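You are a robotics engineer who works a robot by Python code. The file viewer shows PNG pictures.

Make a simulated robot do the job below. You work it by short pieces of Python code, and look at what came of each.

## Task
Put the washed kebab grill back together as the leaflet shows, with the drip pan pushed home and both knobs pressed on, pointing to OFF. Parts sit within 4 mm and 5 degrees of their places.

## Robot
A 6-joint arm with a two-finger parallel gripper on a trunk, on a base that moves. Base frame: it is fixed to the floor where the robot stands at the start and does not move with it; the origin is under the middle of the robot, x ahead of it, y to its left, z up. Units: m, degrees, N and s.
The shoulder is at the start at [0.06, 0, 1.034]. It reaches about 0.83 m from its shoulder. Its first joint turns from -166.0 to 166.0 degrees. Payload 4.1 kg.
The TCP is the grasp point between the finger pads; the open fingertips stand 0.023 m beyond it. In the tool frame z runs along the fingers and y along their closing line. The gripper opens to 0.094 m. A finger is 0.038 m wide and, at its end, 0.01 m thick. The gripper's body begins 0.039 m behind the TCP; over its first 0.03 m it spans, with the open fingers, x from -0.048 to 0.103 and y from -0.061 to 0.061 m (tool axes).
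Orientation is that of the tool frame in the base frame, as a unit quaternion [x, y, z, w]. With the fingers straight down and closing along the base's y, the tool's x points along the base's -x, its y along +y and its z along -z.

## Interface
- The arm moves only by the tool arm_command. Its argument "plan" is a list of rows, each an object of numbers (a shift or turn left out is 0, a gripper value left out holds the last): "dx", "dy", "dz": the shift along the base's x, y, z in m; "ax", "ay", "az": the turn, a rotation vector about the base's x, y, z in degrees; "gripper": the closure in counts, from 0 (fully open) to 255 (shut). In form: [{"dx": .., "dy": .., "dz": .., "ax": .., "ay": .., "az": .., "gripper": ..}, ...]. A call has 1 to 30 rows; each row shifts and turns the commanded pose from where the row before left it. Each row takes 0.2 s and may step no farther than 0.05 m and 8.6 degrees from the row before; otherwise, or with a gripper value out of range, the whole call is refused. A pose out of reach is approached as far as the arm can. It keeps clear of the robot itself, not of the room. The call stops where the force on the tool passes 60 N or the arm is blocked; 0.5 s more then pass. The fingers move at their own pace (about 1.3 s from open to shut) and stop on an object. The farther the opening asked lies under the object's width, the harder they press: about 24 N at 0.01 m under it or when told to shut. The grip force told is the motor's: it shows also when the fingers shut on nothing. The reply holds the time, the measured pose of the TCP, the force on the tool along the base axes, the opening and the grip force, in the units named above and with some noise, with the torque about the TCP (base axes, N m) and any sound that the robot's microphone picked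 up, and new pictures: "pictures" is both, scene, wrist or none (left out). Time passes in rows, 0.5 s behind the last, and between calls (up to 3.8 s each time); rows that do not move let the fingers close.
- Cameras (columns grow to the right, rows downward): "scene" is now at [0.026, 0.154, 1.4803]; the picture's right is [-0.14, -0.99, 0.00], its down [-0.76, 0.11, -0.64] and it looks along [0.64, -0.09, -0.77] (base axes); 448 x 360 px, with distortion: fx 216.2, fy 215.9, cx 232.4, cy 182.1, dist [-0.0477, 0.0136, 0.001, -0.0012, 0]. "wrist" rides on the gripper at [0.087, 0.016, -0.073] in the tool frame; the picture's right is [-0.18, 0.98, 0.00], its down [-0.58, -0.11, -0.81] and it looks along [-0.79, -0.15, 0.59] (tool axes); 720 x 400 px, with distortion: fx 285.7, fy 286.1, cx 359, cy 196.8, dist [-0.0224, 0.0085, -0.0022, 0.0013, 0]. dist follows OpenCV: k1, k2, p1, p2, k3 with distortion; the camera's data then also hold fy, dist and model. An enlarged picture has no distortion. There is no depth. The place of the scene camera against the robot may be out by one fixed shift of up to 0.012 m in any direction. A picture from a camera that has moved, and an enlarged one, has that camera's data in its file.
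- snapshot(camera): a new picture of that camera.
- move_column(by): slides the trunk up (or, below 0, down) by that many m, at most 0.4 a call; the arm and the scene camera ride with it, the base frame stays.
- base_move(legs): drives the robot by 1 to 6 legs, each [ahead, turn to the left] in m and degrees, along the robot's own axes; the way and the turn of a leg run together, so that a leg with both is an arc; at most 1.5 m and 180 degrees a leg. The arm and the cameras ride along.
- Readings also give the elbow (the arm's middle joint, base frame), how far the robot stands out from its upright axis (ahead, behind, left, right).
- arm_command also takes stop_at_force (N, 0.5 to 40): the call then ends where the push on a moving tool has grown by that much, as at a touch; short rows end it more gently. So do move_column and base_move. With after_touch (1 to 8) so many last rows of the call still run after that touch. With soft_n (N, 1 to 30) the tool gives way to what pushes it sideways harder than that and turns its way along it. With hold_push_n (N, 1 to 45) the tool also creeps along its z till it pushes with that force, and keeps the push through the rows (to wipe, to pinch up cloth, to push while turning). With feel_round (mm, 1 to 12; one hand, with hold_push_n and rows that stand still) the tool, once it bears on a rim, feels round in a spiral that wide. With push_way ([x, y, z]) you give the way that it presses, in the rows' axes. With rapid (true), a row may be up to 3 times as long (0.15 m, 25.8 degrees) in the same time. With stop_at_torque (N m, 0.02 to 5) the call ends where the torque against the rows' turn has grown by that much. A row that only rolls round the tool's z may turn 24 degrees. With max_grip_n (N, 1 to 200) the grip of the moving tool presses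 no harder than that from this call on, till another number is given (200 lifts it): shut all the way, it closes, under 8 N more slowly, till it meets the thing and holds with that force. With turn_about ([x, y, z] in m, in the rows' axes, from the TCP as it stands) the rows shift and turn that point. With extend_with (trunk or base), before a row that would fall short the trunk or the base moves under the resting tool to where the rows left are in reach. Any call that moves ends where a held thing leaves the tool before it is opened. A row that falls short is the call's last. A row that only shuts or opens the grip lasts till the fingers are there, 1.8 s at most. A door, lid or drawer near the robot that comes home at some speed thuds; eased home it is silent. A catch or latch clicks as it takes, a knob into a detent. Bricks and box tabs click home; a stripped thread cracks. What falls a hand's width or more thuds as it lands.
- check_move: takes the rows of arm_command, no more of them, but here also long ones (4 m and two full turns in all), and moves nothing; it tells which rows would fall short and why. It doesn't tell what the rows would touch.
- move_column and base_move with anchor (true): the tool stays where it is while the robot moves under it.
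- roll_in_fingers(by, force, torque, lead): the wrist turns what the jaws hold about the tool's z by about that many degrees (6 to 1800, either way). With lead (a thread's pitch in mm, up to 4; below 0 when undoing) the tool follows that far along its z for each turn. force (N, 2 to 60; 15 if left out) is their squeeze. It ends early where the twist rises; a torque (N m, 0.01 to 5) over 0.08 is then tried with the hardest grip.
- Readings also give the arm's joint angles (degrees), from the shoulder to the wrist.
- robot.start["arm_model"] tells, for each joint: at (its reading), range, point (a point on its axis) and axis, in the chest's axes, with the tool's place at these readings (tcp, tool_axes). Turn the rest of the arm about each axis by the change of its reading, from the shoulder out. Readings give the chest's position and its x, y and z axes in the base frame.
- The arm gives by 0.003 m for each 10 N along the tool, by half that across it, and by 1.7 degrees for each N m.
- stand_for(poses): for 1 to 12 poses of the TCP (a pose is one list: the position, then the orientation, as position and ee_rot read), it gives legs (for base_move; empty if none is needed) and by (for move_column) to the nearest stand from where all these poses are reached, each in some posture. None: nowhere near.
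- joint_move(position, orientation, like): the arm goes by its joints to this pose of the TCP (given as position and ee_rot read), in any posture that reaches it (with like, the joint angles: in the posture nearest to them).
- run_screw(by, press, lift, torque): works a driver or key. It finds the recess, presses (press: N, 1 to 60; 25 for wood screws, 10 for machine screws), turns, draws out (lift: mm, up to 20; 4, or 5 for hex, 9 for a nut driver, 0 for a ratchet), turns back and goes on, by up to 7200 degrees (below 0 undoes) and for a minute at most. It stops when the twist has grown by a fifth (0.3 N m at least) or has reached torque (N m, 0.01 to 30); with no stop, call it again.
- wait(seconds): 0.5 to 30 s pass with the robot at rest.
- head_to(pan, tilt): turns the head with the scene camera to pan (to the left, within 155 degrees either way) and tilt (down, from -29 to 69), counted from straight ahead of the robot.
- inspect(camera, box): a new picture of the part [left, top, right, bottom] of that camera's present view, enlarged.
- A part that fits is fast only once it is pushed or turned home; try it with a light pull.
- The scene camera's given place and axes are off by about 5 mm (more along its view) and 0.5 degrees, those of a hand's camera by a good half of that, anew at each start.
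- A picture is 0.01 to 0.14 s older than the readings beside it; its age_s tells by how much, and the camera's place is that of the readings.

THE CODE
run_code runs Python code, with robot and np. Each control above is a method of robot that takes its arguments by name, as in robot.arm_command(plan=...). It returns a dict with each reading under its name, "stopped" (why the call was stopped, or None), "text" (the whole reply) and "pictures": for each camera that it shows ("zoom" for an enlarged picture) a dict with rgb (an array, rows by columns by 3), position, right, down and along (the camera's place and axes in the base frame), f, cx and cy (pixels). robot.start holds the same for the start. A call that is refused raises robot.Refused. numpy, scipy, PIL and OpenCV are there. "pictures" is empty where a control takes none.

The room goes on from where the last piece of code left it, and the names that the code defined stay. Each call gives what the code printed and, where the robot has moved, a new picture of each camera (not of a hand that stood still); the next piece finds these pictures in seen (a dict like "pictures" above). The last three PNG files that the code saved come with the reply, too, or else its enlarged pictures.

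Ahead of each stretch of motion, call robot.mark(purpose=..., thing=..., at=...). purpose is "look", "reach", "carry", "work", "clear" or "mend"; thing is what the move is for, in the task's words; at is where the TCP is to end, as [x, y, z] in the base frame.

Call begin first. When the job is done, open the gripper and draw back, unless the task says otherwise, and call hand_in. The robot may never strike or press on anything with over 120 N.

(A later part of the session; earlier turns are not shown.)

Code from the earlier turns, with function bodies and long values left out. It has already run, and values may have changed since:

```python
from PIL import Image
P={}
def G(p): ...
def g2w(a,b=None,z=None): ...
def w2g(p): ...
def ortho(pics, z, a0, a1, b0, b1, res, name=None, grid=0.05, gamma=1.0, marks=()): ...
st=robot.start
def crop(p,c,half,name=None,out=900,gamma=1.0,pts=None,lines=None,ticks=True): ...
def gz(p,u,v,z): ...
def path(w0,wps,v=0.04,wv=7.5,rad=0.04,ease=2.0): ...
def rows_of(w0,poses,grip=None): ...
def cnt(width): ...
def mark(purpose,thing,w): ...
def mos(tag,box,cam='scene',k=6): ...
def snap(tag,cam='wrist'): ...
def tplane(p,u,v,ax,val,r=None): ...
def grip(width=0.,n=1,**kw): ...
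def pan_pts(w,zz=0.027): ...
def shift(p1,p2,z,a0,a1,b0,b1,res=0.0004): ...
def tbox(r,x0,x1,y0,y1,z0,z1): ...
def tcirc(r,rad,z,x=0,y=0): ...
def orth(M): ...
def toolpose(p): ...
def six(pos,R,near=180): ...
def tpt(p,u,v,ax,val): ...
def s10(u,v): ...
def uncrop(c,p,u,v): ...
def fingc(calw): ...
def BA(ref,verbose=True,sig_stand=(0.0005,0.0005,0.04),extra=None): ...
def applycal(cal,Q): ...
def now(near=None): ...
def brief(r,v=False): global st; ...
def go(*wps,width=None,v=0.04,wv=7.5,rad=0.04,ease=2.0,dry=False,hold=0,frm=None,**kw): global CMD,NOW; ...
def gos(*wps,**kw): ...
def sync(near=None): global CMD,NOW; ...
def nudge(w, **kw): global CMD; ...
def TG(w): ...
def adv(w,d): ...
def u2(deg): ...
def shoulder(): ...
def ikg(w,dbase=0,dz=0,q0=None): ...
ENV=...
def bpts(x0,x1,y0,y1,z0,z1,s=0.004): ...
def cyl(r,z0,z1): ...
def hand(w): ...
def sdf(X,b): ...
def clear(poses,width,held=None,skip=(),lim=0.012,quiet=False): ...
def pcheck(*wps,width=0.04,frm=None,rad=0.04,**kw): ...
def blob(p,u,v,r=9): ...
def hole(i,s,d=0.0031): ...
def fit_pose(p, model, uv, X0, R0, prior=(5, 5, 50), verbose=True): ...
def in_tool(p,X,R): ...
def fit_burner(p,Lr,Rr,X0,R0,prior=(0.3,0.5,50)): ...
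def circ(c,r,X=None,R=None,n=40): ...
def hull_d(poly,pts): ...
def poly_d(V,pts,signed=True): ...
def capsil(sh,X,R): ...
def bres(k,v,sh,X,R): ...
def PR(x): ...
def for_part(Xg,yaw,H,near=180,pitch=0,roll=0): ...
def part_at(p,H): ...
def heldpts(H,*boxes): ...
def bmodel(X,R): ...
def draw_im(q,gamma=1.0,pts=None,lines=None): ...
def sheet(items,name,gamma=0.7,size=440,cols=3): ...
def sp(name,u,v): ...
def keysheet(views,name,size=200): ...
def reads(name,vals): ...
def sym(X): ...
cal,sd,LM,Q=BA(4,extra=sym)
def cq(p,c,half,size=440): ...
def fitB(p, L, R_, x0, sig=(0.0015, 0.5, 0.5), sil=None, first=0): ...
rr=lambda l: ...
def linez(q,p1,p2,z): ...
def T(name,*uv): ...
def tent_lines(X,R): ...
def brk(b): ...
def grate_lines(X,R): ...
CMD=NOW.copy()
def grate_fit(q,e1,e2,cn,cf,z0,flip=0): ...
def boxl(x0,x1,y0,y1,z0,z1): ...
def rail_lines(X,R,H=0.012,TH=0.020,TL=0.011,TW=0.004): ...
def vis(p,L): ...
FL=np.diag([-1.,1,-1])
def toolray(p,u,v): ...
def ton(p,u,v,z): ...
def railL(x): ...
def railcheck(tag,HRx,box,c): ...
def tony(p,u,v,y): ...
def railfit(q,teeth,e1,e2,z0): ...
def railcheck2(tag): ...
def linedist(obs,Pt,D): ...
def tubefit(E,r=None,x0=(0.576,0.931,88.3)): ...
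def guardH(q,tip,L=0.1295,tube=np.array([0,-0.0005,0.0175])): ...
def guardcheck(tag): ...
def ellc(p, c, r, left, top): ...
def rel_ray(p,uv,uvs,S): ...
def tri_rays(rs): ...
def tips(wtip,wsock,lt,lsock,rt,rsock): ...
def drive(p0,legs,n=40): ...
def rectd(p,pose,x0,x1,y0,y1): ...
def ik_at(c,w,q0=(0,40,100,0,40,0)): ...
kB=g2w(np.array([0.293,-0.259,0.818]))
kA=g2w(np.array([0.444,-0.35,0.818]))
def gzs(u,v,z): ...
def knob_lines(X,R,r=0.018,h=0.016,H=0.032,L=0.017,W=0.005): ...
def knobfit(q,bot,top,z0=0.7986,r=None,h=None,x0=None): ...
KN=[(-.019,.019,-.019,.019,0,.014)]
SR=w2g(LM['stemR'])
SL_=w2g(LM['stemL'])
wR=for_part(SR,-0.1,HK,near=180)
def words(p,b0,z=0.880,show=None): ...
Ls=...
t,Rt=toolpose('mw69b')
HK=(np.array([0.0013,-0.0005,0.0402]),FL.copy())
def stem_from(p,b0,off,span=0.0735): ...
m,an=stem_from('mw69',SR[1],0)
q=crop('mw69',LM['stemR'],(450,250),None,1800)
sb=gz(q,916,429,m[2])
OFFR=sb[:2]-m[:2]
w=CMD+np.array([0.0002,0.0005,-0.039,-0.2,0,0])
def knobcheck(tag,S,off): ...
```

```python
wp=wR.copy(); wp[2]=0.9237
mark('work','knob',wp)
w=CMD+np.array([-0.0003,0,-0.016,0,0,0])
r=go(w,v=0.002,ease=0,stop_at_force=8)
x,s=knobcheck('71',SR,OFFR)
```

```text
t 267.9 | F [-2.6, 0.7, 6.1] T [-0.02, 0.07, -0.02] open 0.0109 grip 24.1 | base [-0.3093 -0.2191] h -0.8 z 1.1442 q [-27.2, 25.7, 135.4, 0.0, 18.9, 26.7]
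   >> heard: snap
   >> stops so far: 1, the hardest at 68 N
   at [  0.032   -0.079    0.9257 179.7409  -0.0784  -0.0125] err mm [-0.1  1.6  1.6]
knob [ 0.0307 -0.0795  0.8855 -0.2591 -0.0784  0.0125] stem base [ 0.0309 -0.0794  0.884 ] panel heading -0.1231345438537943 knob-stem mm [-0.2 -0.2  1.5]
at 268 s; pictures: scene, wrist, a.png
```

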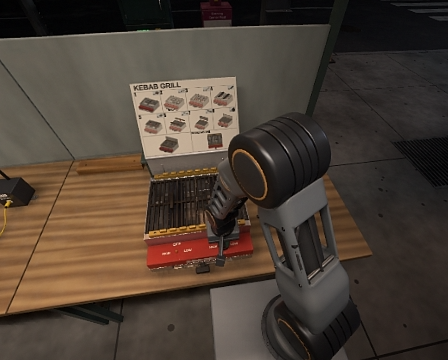

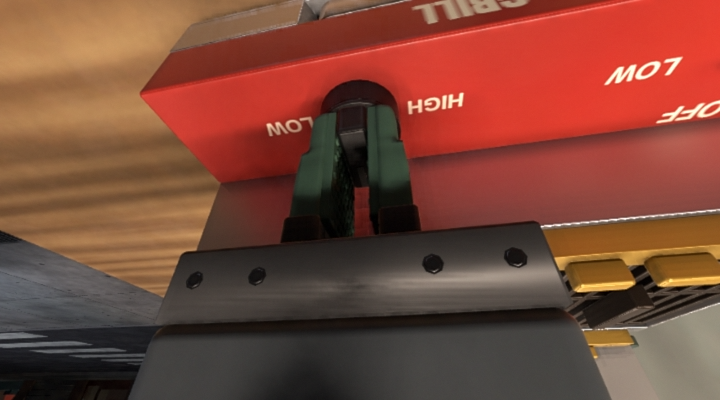

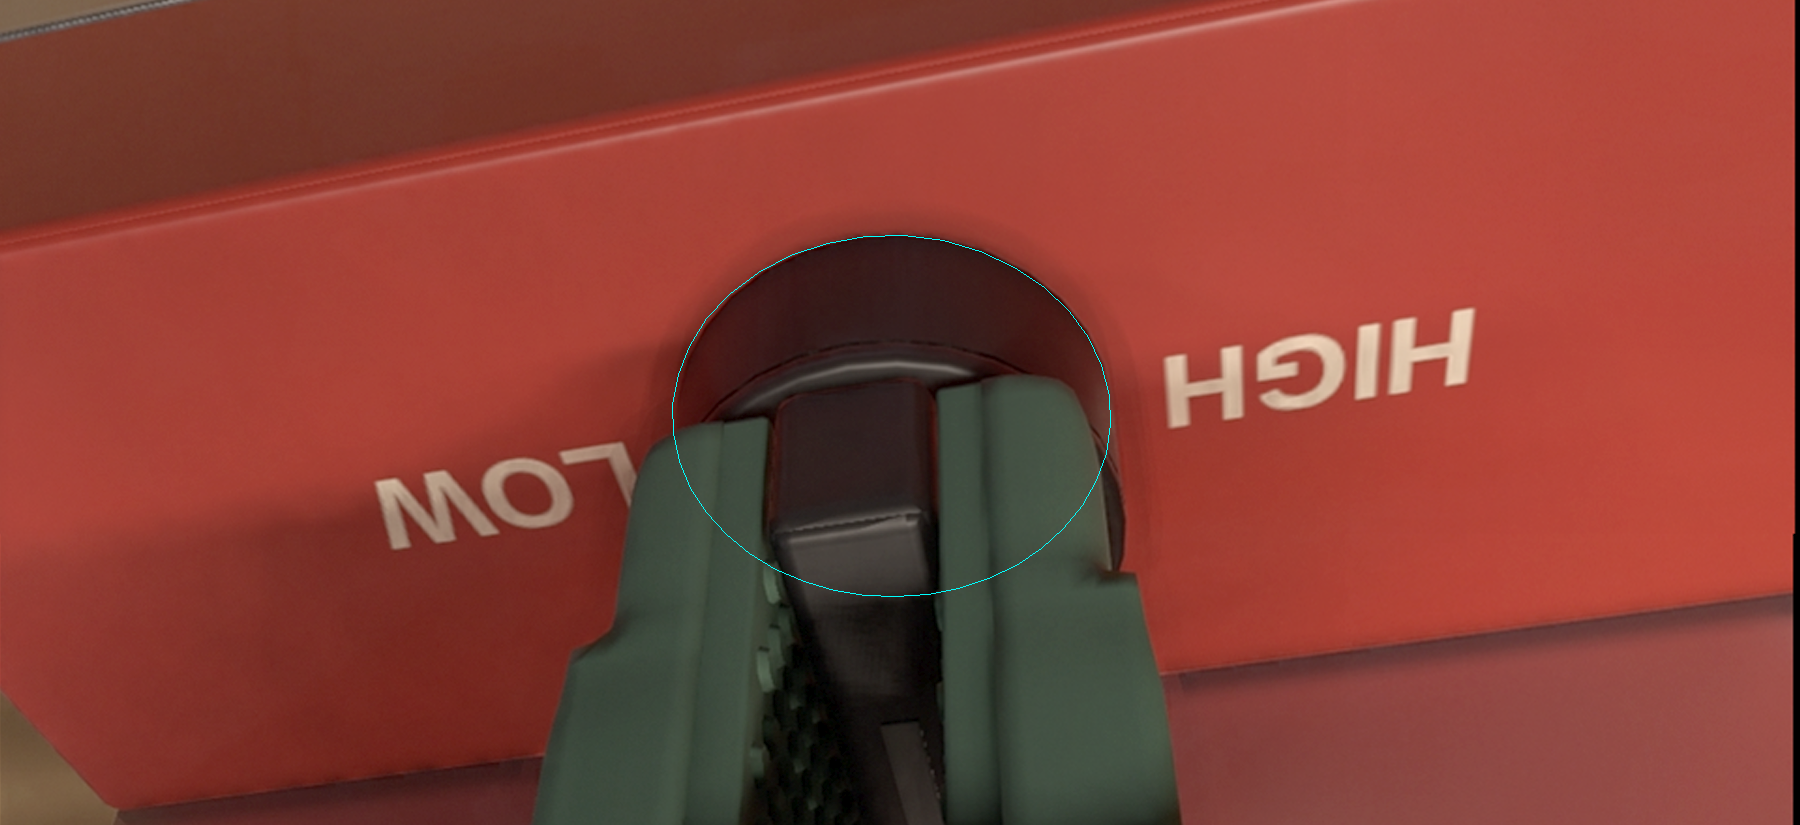

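```python
r=robot.arm_command(plan=[dict(dz=-0.0015),dict(dz=-0.0015),dict(dx=0.),dict(dx=0.)]); brief(r); print(now(180))
r=robot.arm_command(plan=[dict(dz=0.002),dict(dz=0.002),dict(dz=0.0017),dict(dx=0.),dict(dx=0.),dict(dx=0.)]); brief(r); print(now(180))
x,s=knobcheck('72',SR,OFFR)
```

```text
t 268.8 | F [-3.6, 2.6, 15.2] T [0.03, 0.21, -0.04] open 0.0109 grip 23.7 | base [-0.3093 -0.2191] h -0.8 z 1.1447 q [-27.2, 25.7, 135.4, 0.1, 18.9, 26.5]
   >> mean force: [-4.33, 2.67, 15.28]
   >> stops so far: 1, the hardest at 68 N
[  0.032   -0.0791   0.9257 179.7541  -0.09    -0.0312]
t 270.1 | F [-2.3, 3.5, -3.3] T [0.08, 0.07, -0.02] open 0.0109 grip 24.1 | base [-0.3093 -0.2191] h -0.8 z 1.1433 q [-27.2, 25.5, 135.6, 0.1, 18.9, 26.5]
   >> mean force: [-3.06, 3.87, -3.41]
   >> stops so far: 1, the hardest at 68 N
[  0.032   -0.0791   0.9257 179.7535  -0.0725  -0.0246]
knob [ 0.0307 -0.0796  0.8855 -0.2465 -0.0725  0.0246] stem base [ 0.0308 -0.0794  0.8841] panel heading -0.14882539127708583 knob-stem mm [-0.1 -0.2  1.4]
at 270 s; pictures: scene, wrist, a.png
```

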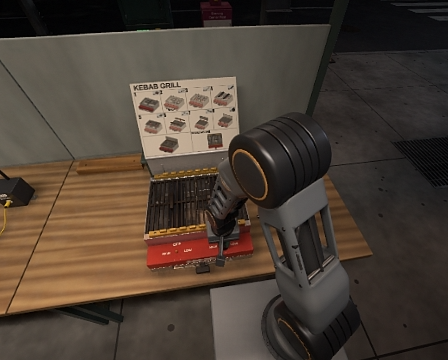

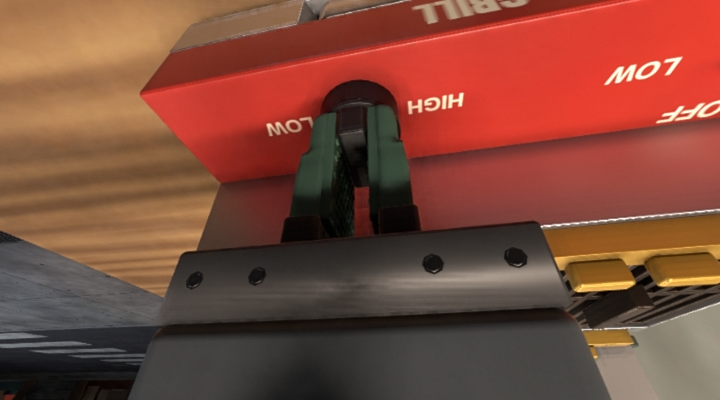

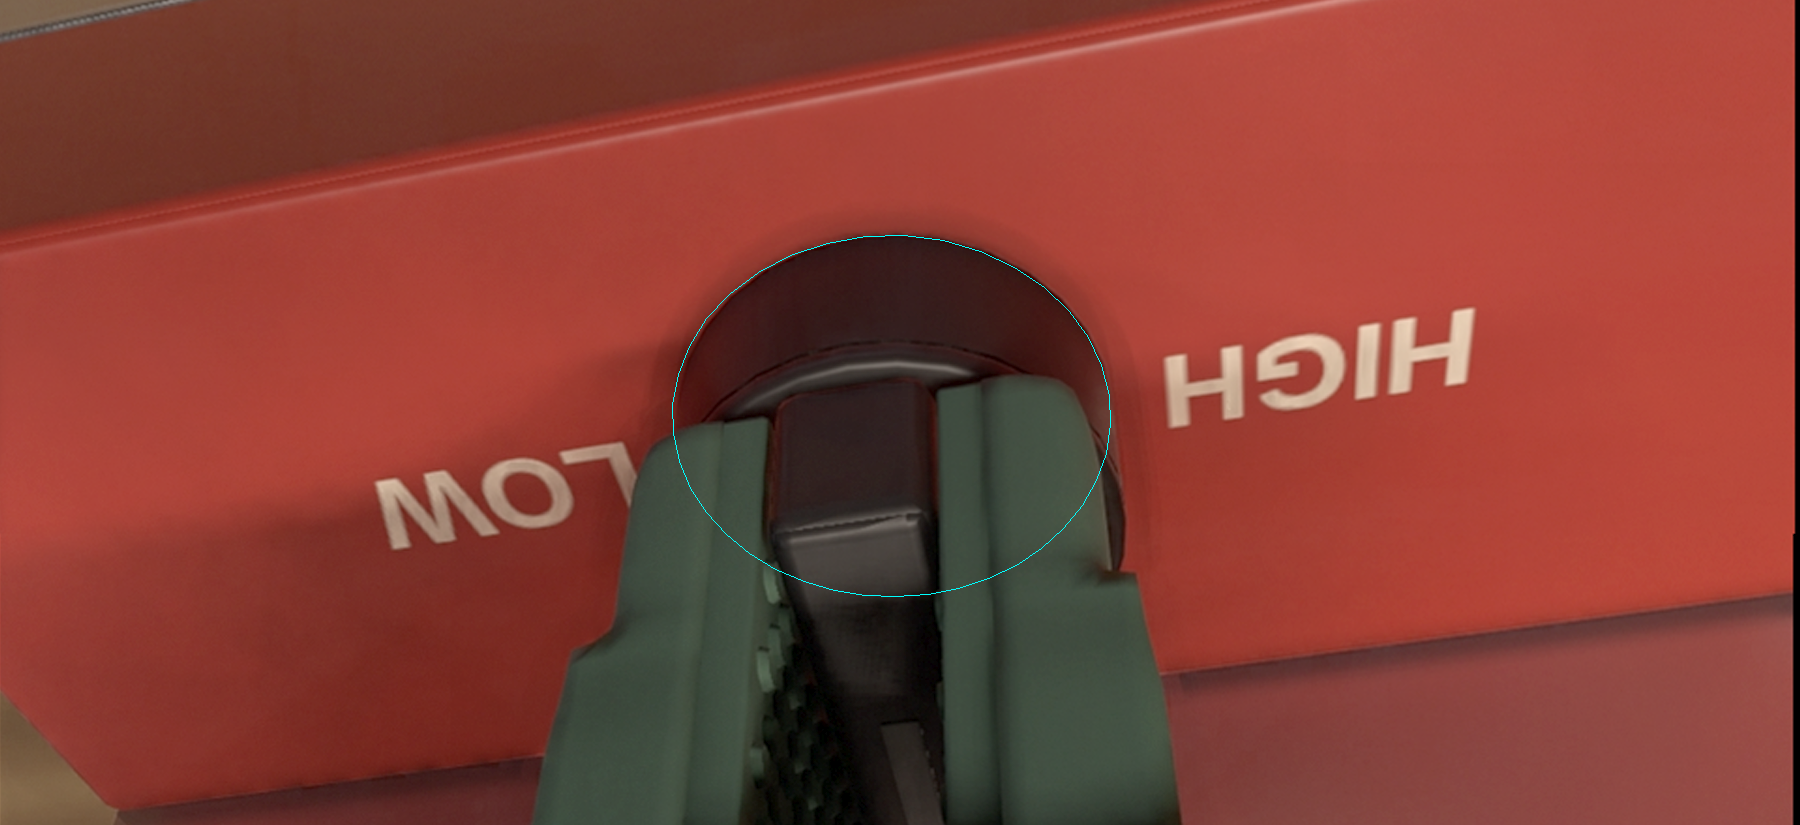

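```python
ENV['knobR']=(0.013,0.051,-0.101,-0.063,0.88,0.914); ENV.pop('stemR',None)
sync(180)
wk=np.array([0.4423,-0.3490,0.843,244.1,0,0])
w1=CMD.copy(); w1[2]=1.02; w2=np.array([0.17,-0.24,1.025,215,0,0]); w3=np.array([wk[0]-0.095,wk[1],0.93,244.1,0,0])
wps=[w1,w2,w3]
c=pcheck(*wps,width=0.036,rad=0.05,lim=0.02,skip=('knobR',))
if go(*wps,dry=True,rad=0.05) and c>0.008:
    mark('clear','knob',w1)
    grip(0.036)
    mark('reach','knob',wk)
    r=go(*wps,width=0.036,rad=0.05,v=0.033,ease=2.5)
    mos('m73',[130,215,262,285],'scene')
    crop('m73',g2w(np.array([0.03,-0.01,0.88])),(330,200),'c',1600,gamma=0.6,pts=[LM['stemR'],LM['stemL']])
```

```text
clearance mm: [('finger', 'frontwall', np.float64(17.9), [0.032, -0.079, 0.934]), ('finger', 'railF', np.float64(19.7), [0.032, -0.08, 0.981])]
15 rows; every row is in reach
t 271.3 | F [-0.8, 0.4, -0.6] T [0.0, 0.02, 0.02] open 0.0361 grip 0.1 | base [-0.3093 -0.2191] h -0.8 z 1.1433 q [-27.2, 25.5, 135.7, -0.3, 18.8, 27.0]
   >> mean force: [-0.12, 0.33, 0.24]
   >> stops so far: 1, the hardest at 68 N
t 275.6 | F [0.3, -0.2, -0.6] T [0.01, 0.01, -0.02] open 0.0361 grip 0.0 | base [-0.3093 -0.2191] h -0.8 z 1.1426 q [11.6, 65.2, 54.1, -0.1, 60.9, -76.7]
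   >> stops so far: 1, the hardest at 68 N
   at [  0.3478  -0.3502   0.9318 244.2045   0.1918  -0.3051] err mm [ 0.5 -1.2  1.8]
at 276 s; pictures: scene, wrist, c.png
```

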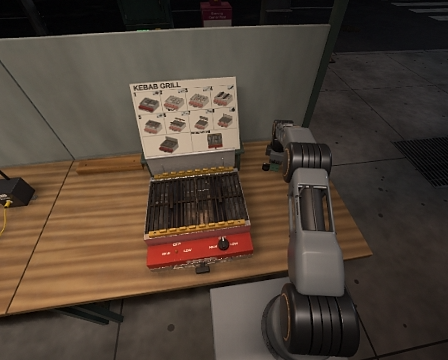

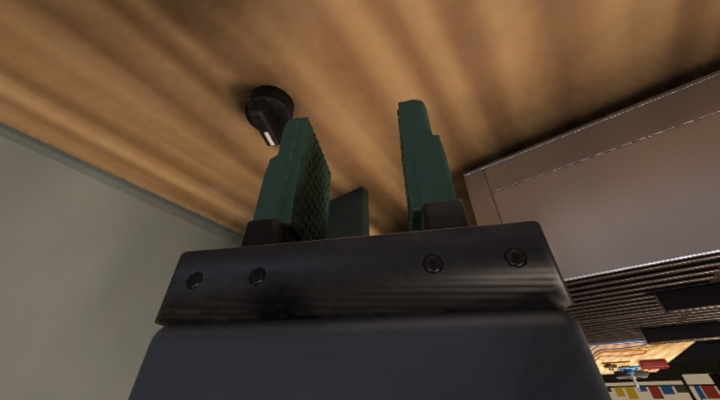

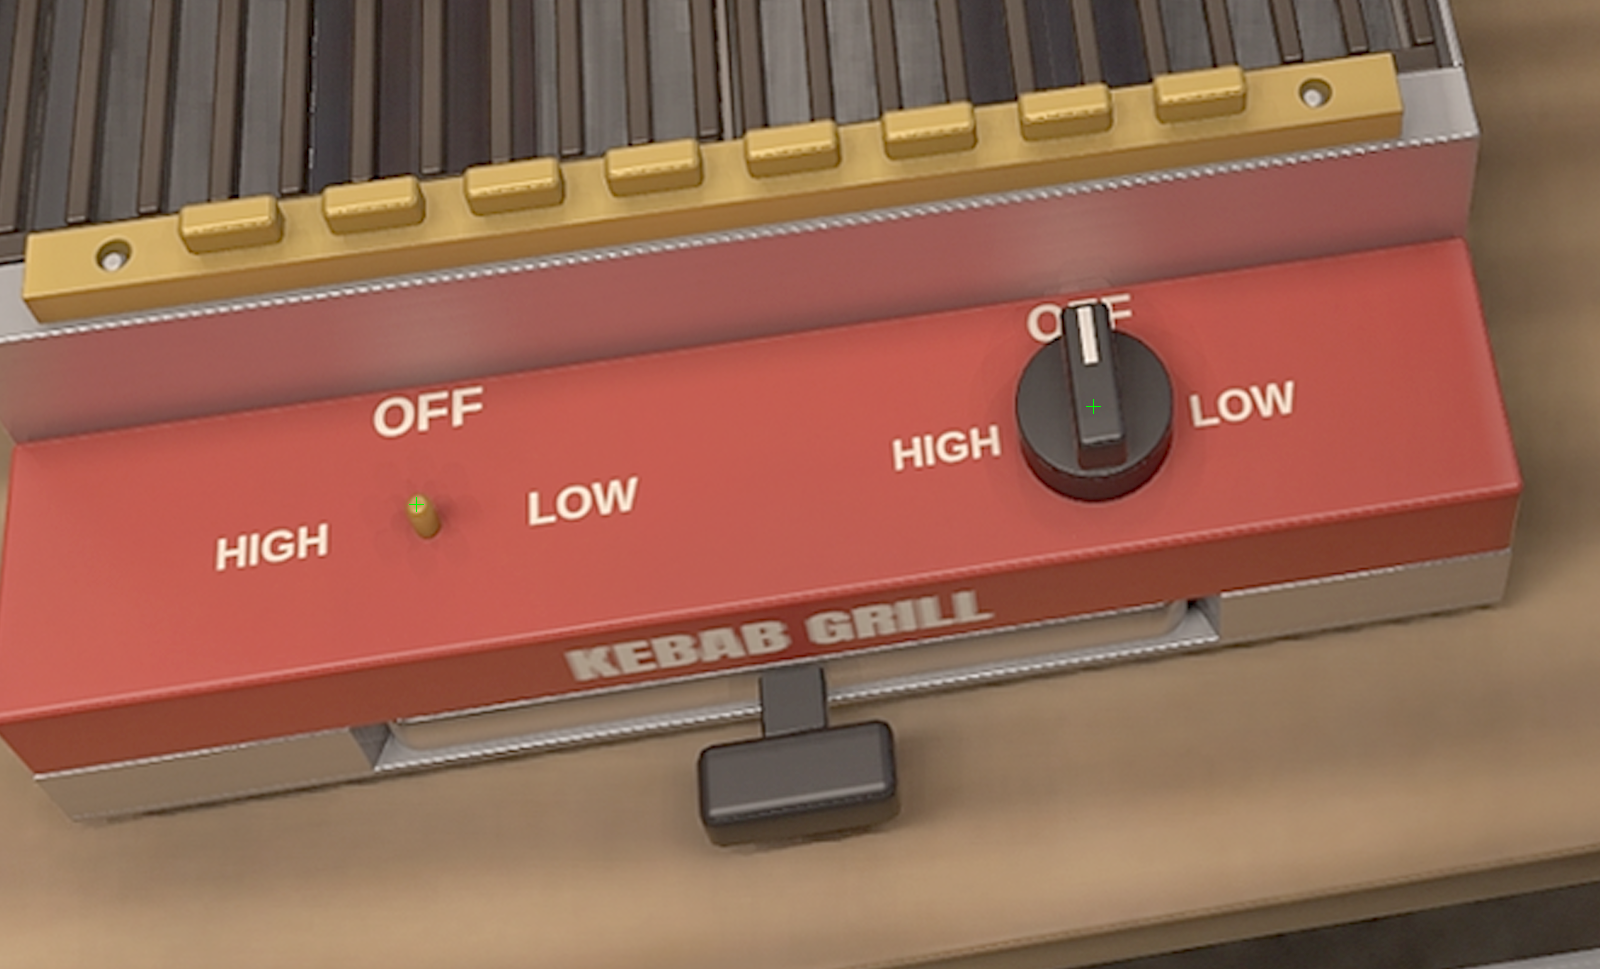

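```python
r=robot.base_move(legs=[[0.095,0]]); brief(r)
sync(244); print(CMD)
c0=w2g(np.array(st['chest position'])); print(c0)
ENV['block']=(c0[0]-0.24,c0[0]+0.18,c0[1]-0.10,c0[1]+0.19,0.88,0.985); ENV.pop('knobA',None)
wk=np.array([0.4423,-0.3490,0.8425,244.1,0,0])
if not r['stopped'] and go(wk,dry=True):
    r=go(wk,width=0.036,v=0.02,ease=2,hold=2)
    mos('mw74',[260,40,460,240],'wrist',4)
    crop('mw74',kA,(330,330),'a',1100,gamma=0.5)
```

```text
t 276.7 | F [-0.1, -0.8, 0.5] T [0.0, -0.04, 0.03] open 0.0361 grip 0.0 | base [-0.2103 -0.2252] h -0.9 z 1.1438 q [11.6, 64.9, 54.7, -0.1, 60.4, -76.6]
   >> stops so far: 1, the hardest at 68 N
[  0.4435  -0.3528   0.9327 244.1398  -0.0125   0.0789]
[-0.2095 -0.2205  1.1438]
5 rows; every row is in reach
t 278.6 | F [0.8, -0.6, 0.5] T [0.02, 0.0, -0.01] open 0.0361 grip 0.2 | base [-0.2104 -0.2253] h -0.8 z 1.1433 q [11.3, 75.7, 50.0, -0.1, 54.2, -76.3]
   >> mean force: [0.03, 0.2, -0.32]
   >> stops so far: 1, the hardest at 68 N
   at [  0.4429  -0.3486   0.841  244.0724   0.0915   0.0964] err mm [ 0.6  0.4 -1.5]
at 279 s; pictures: scene, wrist, a.png
```

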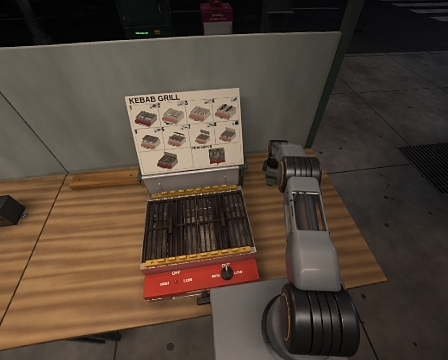

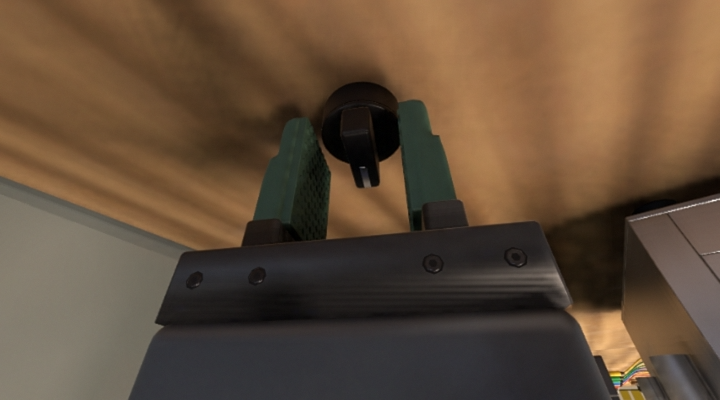

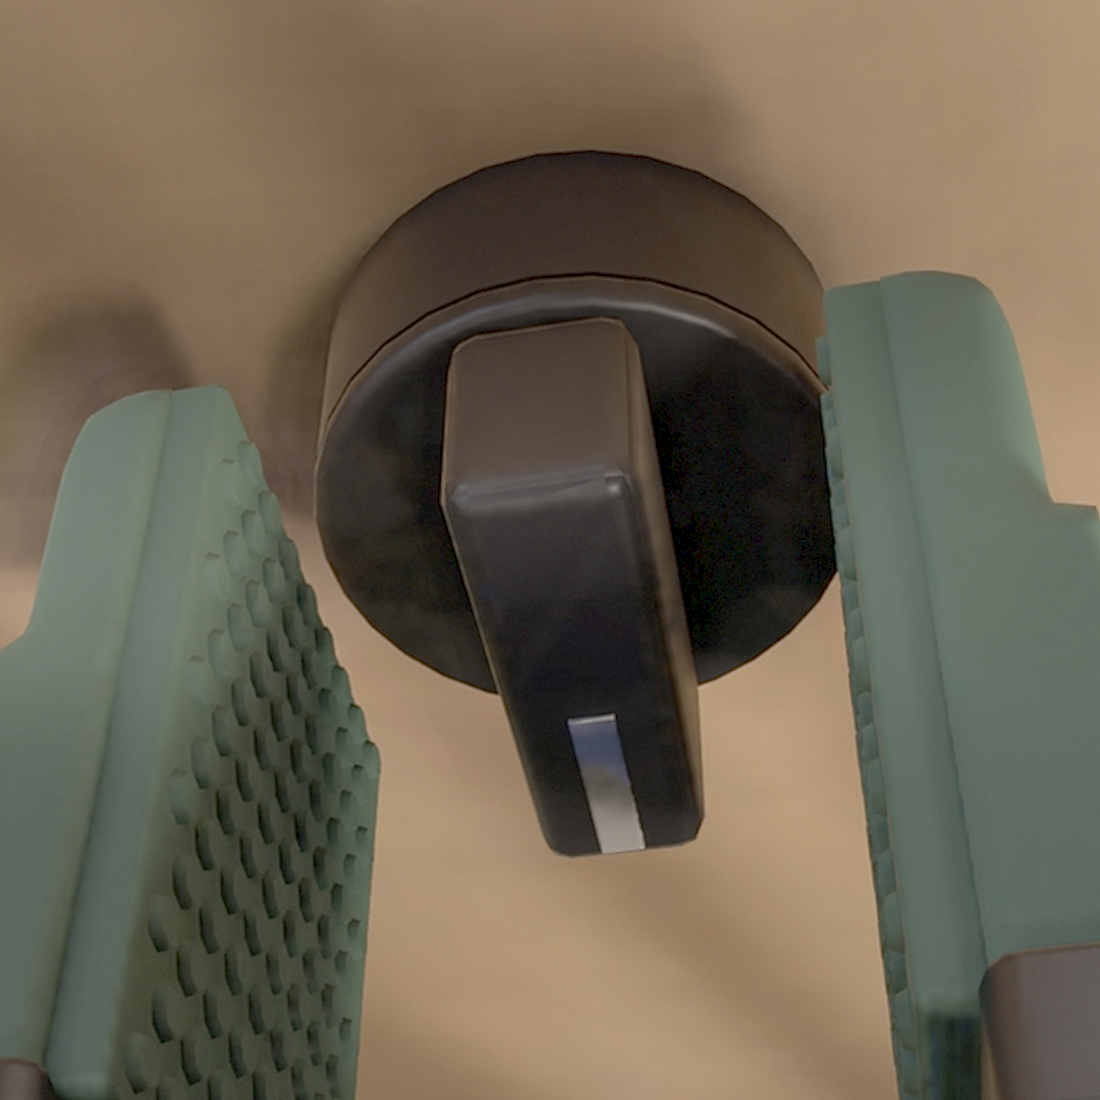

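```python
bot=[(590,151),(480,170),(385,232),(700,172),(790,238)]; top=[(314,495),(340,592),(405,655),(495,694),(703,684),(795,627),(590,274),(455,302),(365,367),(710,298),(790,348)]
t,Rt=toolpose('mw74')
k=knobfit('a',bot,top); print(((g2w(np.array(k[:3]))-t)@Rt*1000).round(1))
k=knobfit('a',bot,top,r=0.0187,h=0.0133); print(((g2w(np.array(k[:3]))-t)@Rt*1000).round(1))
print(linez('a',(591,717),(624,851),0.83),linez('a',(443,510),(545,838),0.829),now(244))
```

```text
[ 0.4433 -0.3469  0.7986  0.0193  0.0137] [ 0.09  0.06 -0.11  0.09 -0.27 -0.39  0.06  0.16  0.18  0.08 -0.19  0.3   0.12 -0.18  0.14 -0.11  0.  ]
[-1.8  0.5 42.4]
[ 0.4418 -0.349   0.8019  0.0187  0.0133] [ 0.08  0.05 -0.11  0.08 -0.27 -0.38  0.06  0.15  0.17  0.07 -0.19  0.29  0.12 -0.18  0.14 -0.1   0.  ]
[ 0.7  1.  39.1]
(array([ 0.4438, -0.3457,  0.83  ]), array([ 0.4502, -0.3329,  0.83  ]), -26.55) (array([ 0.4409, -0.3643,  0.829 ]), array([ 0.4546, -0.3364,  0.829 ]), -26.1) [  0.4429  -0.3486   0.841  244.0724   0.0915   0.0964]
at 279 s; pictures: none, as the robot has not moved
```

```python
grip(0.0,n=2)
mos('mw75',[300,50,420,150],'wrist',6)
t,Rt=toolpose('mw75')
crop('mw75',t+Rt@np.array([0,0,0.04]),(270,270),'a',1100,gamma=0.5,lines=knob_lines(t+Rt@HK[0],Rt@HK[1],r=0.0187,h=0.0133,H=0.03,W=0.0055)[:2])
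mos('m75',[245,160,300,200],'scene')
Ls=[l@Rt.T+t for l in boxl(-.019,.019,.0055,.0155,.003,.024)]+knob_lines(t+Rt@HK[0],Rt@HK[1],r=0.0187,h=0.0135,H=0.03)[:2]
crop('m75',kA,(36,36),'c',1000,gamma=0.5,lines=Ls)
```

```text
t 279.8 | F [-0.4, 0.2, 0.8] T [0.02, 0.01, -0.03] open 0.0112 grip 24.0 | base [-0.2104 -0.2253] h -0.8 z 1.1433 q [11.3, 75.7, 50.0, -0.1, 54.2, -76.3]
   >> mean force: [-0.03, -0.1, 0.08]
   >> stops so far: 1, the hardest at 68 N
at 280 s; pictures: scene, wrist, a.png, c.png
```

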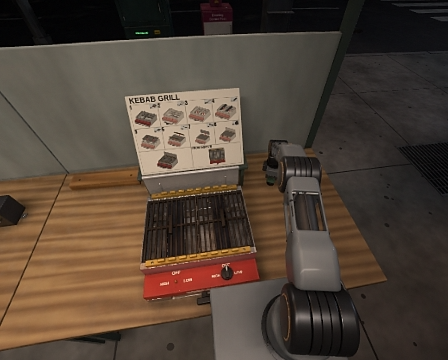

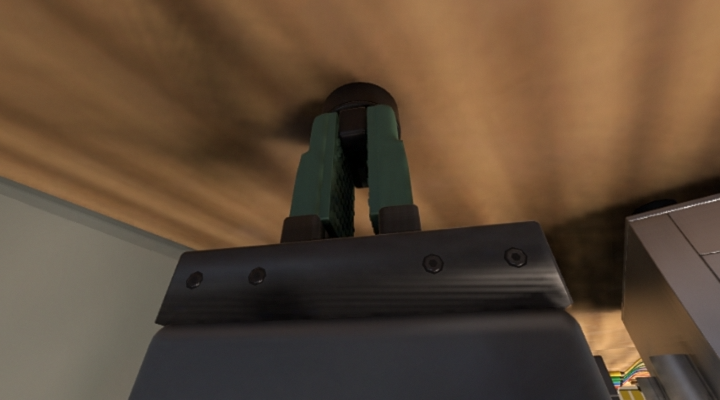

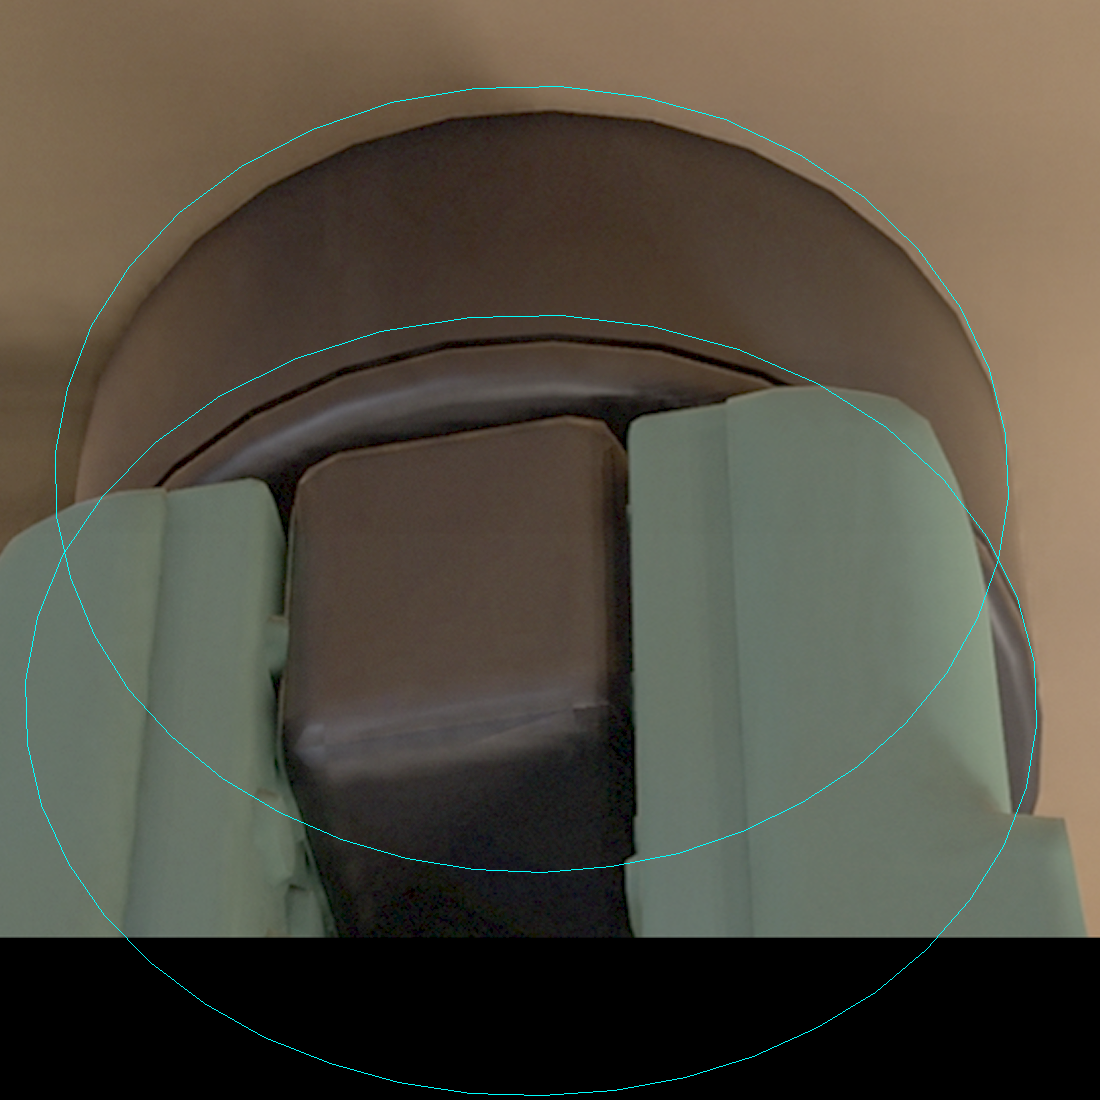

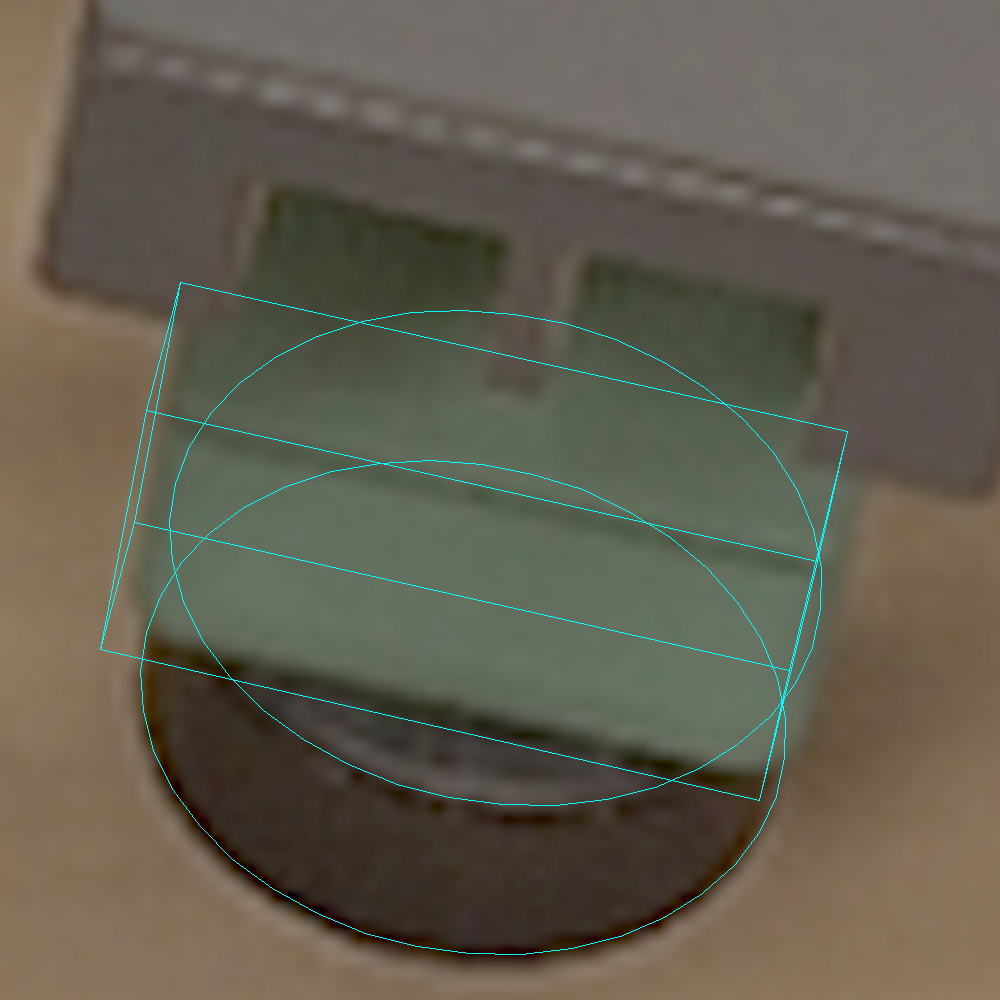

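```python
bot=[(553,110),(355,143),(195,240),(100,375),(750,150),(900,245),(992,385)]; top=[(555,337),(340,372),(185,460),(760,370),(985,545),(1038,680)]
zb=w2g(t)[2]-0.0409
k=knobfit('a',bot,top,z0=zb,h=0.0133); kk=((g2w(np.array(k[:3]))-t)@Rt); print((kk*1000).round(1))
HK=(np.array([(kk[0]-0.0005)/2,kk[1],0.0409]),FL.copy()); print(HK[0])
wLk=for_part(SL_,-0.1,HK,near=180); print(wLk)
sync(244)
w1=CMD.copy(); w1[2]=0.93; w1[0]-=0.02; w1[3]-=3
w2=np.array([0.25,-0.24,1.035,215,0,0]); w3=np.array([0.11,-0.03,1.04,190,0,0]); w4=wLk.copy(); w4[2]=1.025; w4[:2]+=[0.004,-0.006]; w5=wLk.copy(); w5[2]+=0.042
wps=[w1,w2,w3,w4,w5]
c=pcheck(*wps,width=0.011,held=heldpts(HK,*KN),skip=(('held','table'),),rad=0.06,lim=0.03)
ok=go(*wps,dry=True,rad=0.06)
for w in path(CMD,wps,0.06,10,0.06,0): print(w[:3].round(2),ikg(w)[0].round(0))
```

```text
[ 0.4432 -0.3488  0.8001  0.0185  0.0133] [-0.    0.01  0.01  0.07 -0.05 -0.02 -0.03 -0.   -0.03 -0.1   0.17 -0.03  0.02  0.  ]
[ 0.1 -0.2 40.9]
[-0.0002 -0.0002  0.0409]
[  0.0323   0.0781   0.9364 179.9     -0.       0.    ]
clearance mm: [('held', 'frontwall', np.float64(18.0), [0.032, 0.078, 0.978]), ('held', 'railF', np.float64(18.1), [0.034, 0.076, 0.994]), ('finger', 'railF', np.float64(19.7), [0.032, 0.078, 0.978]), ('finger', 'table', np.float64(27.1), [0.441, -0.349, 0.849]), ('finger', 'frontwall', np.float64(28.5), [0.032, 0.078, 0.978])]
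21 rows; every row is in reach
[ 0.43 -0.35  0.9 ] [ 11.  65.  61.  -0.  54. -74.]
[ 0.4  -0.33  0.94] [ 11.  54.  74.  -0.  52. -69.]
[ 0.36 -0.31  0.97] [  9.  44.  88.  -0.  48. -61.]
[ 0.32 -0.28  0.99] [  6.  34. 100.  -0.  45. -53.]
[ 0.28 -0.25  1.02] [  4.  25. 111.  -0.  44. -43.]
[ 0.24 -0.22  1.03] [ -2.  18. 119.   0.  43. -32.]
[ 0.2  -0.17  1.04] [ -9.  13. 125.   0.  42. -19.]
[ 0.17 -0.13  1.04] [-17.  10. 129.   0.  41.  -5.]
[ 0.14 -0.08  1.04] [-27.   8. 132.   0.  41.  10.]
[ 0.11 -0.03  1.04] [-37.   7. 132.   0.  40.  25.]
[0.08 0.01 1.03] [-47.   9. 131.   0.  40.  40.]
[0.05 0.06 1.02] [-56.  12. 129.   0.  39.  53.]
[0.03 0.08 0.98] [-60.  20. 128.   0.  32.  59.]
at 280 s; pictures: scene, wrist
```

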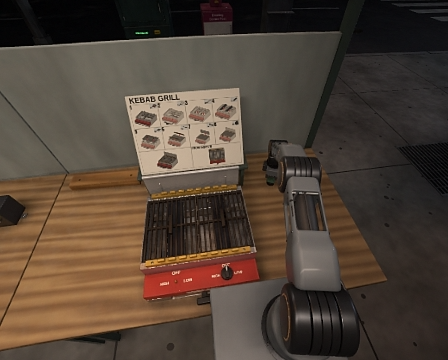

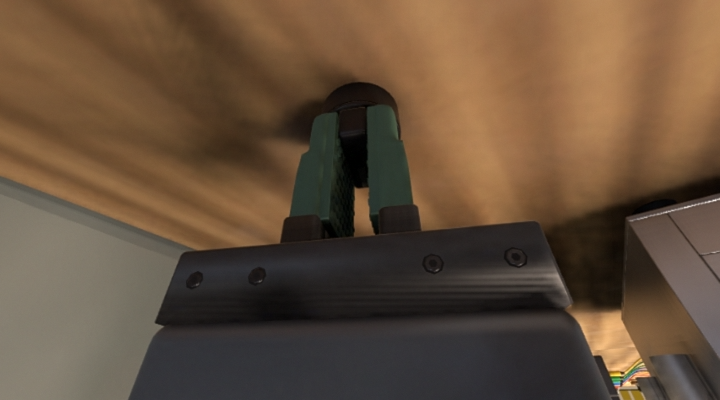

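```python
mark('carry','knob',wLk)
r=go(*wps,rad=0.06,v=0.032,ease=2.5,hold=3)
mos('mw76',[200,0,520,200],'wrist',3)
crop('mw76',LM['stemL'],(450,250),'a',1800,gamma=0.7,pts=[LM['stemL']])
print(part_at('mw76',HK),stem_from('mw76',SL_[1],OFFR))
```

```text
t 285.7 | F [0.4, 0.0, -0.8] T [0.01, -0.03, 0.0] open 0.0112 grip 24.4 | base [-0.2104 -0.2253] h -0.8 z 1.1433 q [-59.3, 20.3, 128.0, 0.4, 31.8, 58.0]
   >> mean force: [0.02, 0.24, -0.59]
   >> stops so far: 1, the hardest at 68 N
   at [  0.0335   0.0777   0.9794 179.9113   0.2442  -0.0089] err mm [ 1.3 -0.4  1. ]
[ 0.0336  0.0775  0.9385 -0.0887  0.2442  0.0089] (array([0.0317, 0.0789, 0.8828]), np.float64(-0.22477628567544627))
at 286 s; pictures: scene, wrist, a.png
```

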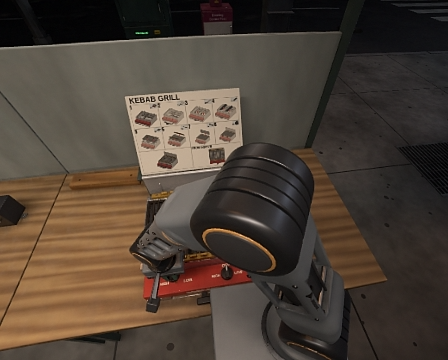

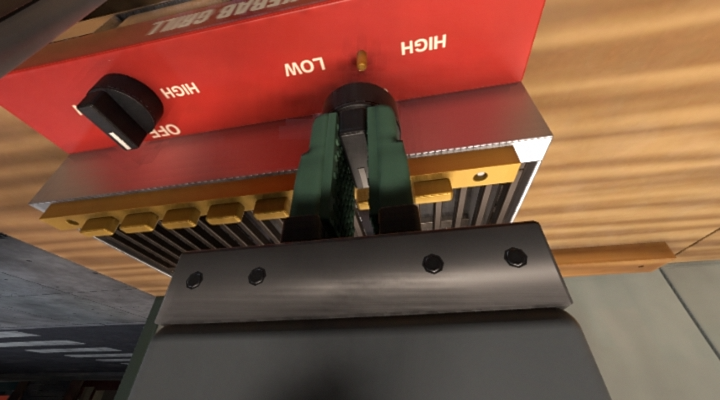

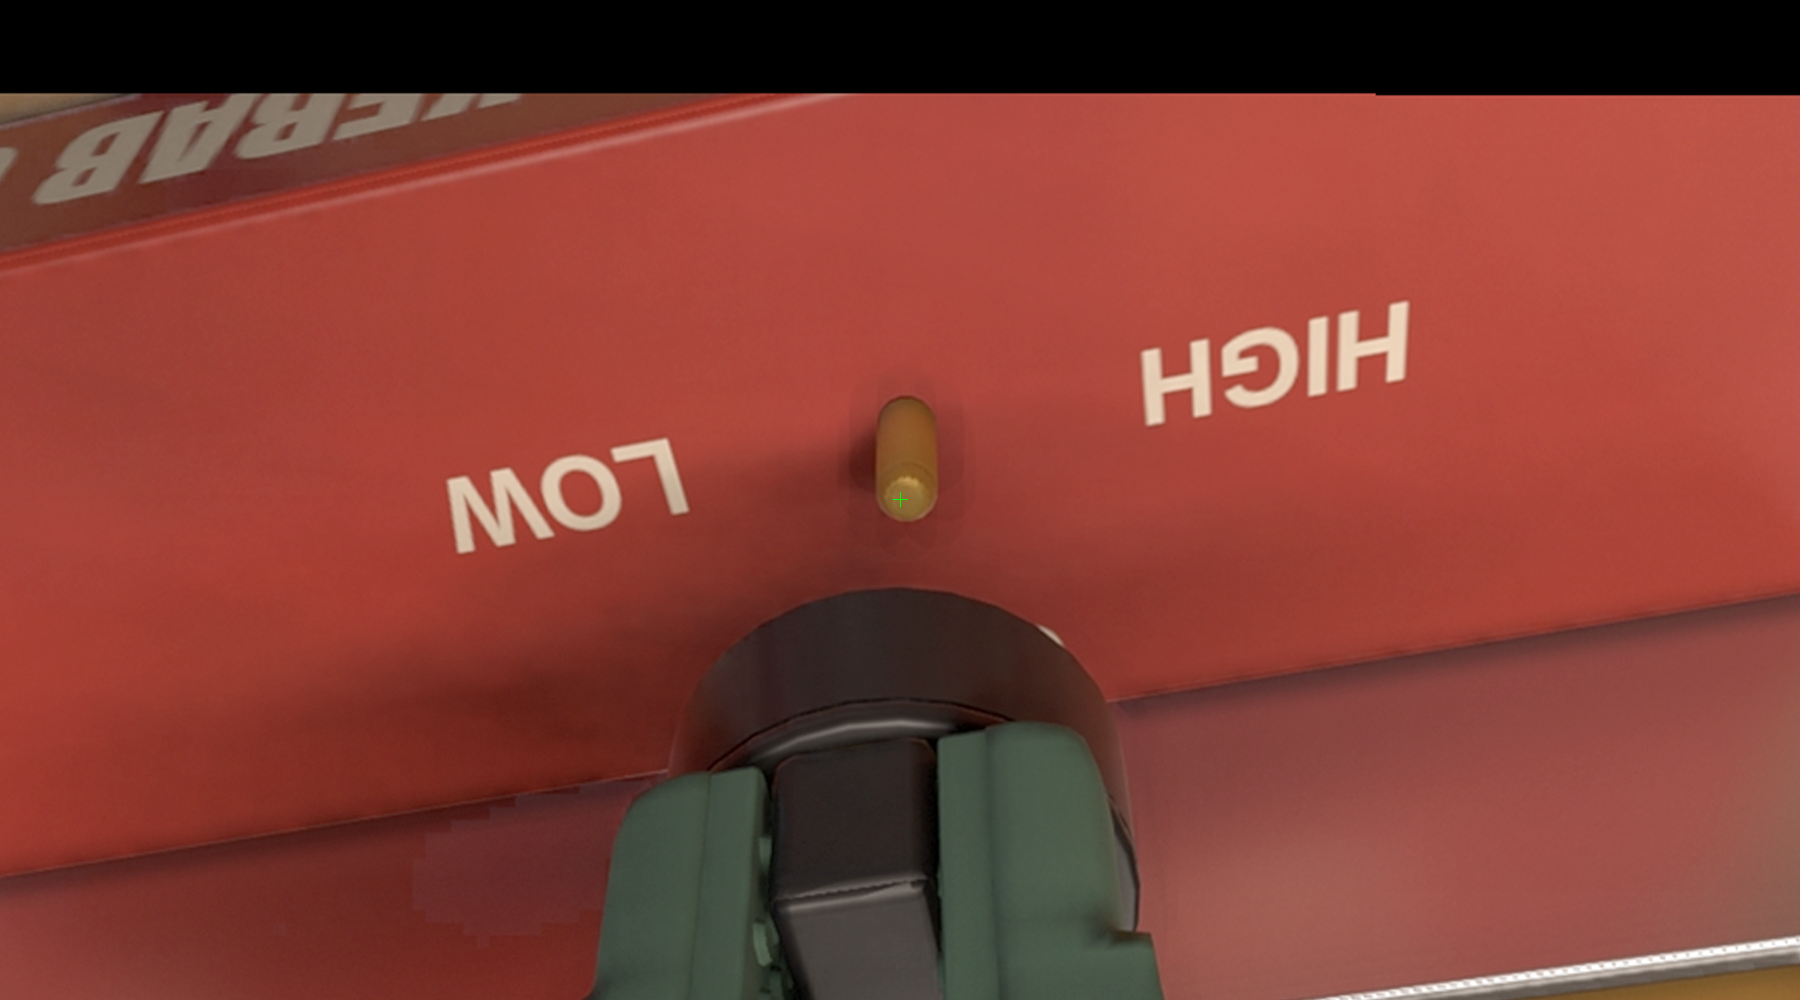

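```python
print(gz('a',907,423,0.8828))
w=CMD+np.array([-0.0017,0.0013,-0.0385,-0.1,0,0])
r=go(w,v=0.012,ease=1.5,hold=2)
x,s=knobcheck('77',SL_,OFFR)
```

```text
[0.0317 0.0788 0.8828]
t 287.2 | F [-0.1, 0.2, 0.0] T [0.01, 0.01, 0.02] open 0.0112 grip 24.2 | base [-0.2104 -0.2253] h -0.8 z 1.1433 q [-59.7, 26.8, 127.9, 0.5, 25.5, 58.3]
   >> mean force: [0.21, 0.2, -0.43]
   >> stops so far: 1, the hardest at 68 N
   at [  0.0305   0.0792   0.9397 180.0181   0.1747  -0.0432] err mm [-0.  -0.2 -0.2]
knob [0.0306 0.079  0.8988 0.0181 0.1747 0.0432] stem base [0.0298 0.0792 0.8839] panel heading -0.3974245410041988 knob-stem mm [ 0.8 -0.2 14.9]
at 287 s; pictures: scene, wrist, a.png
```

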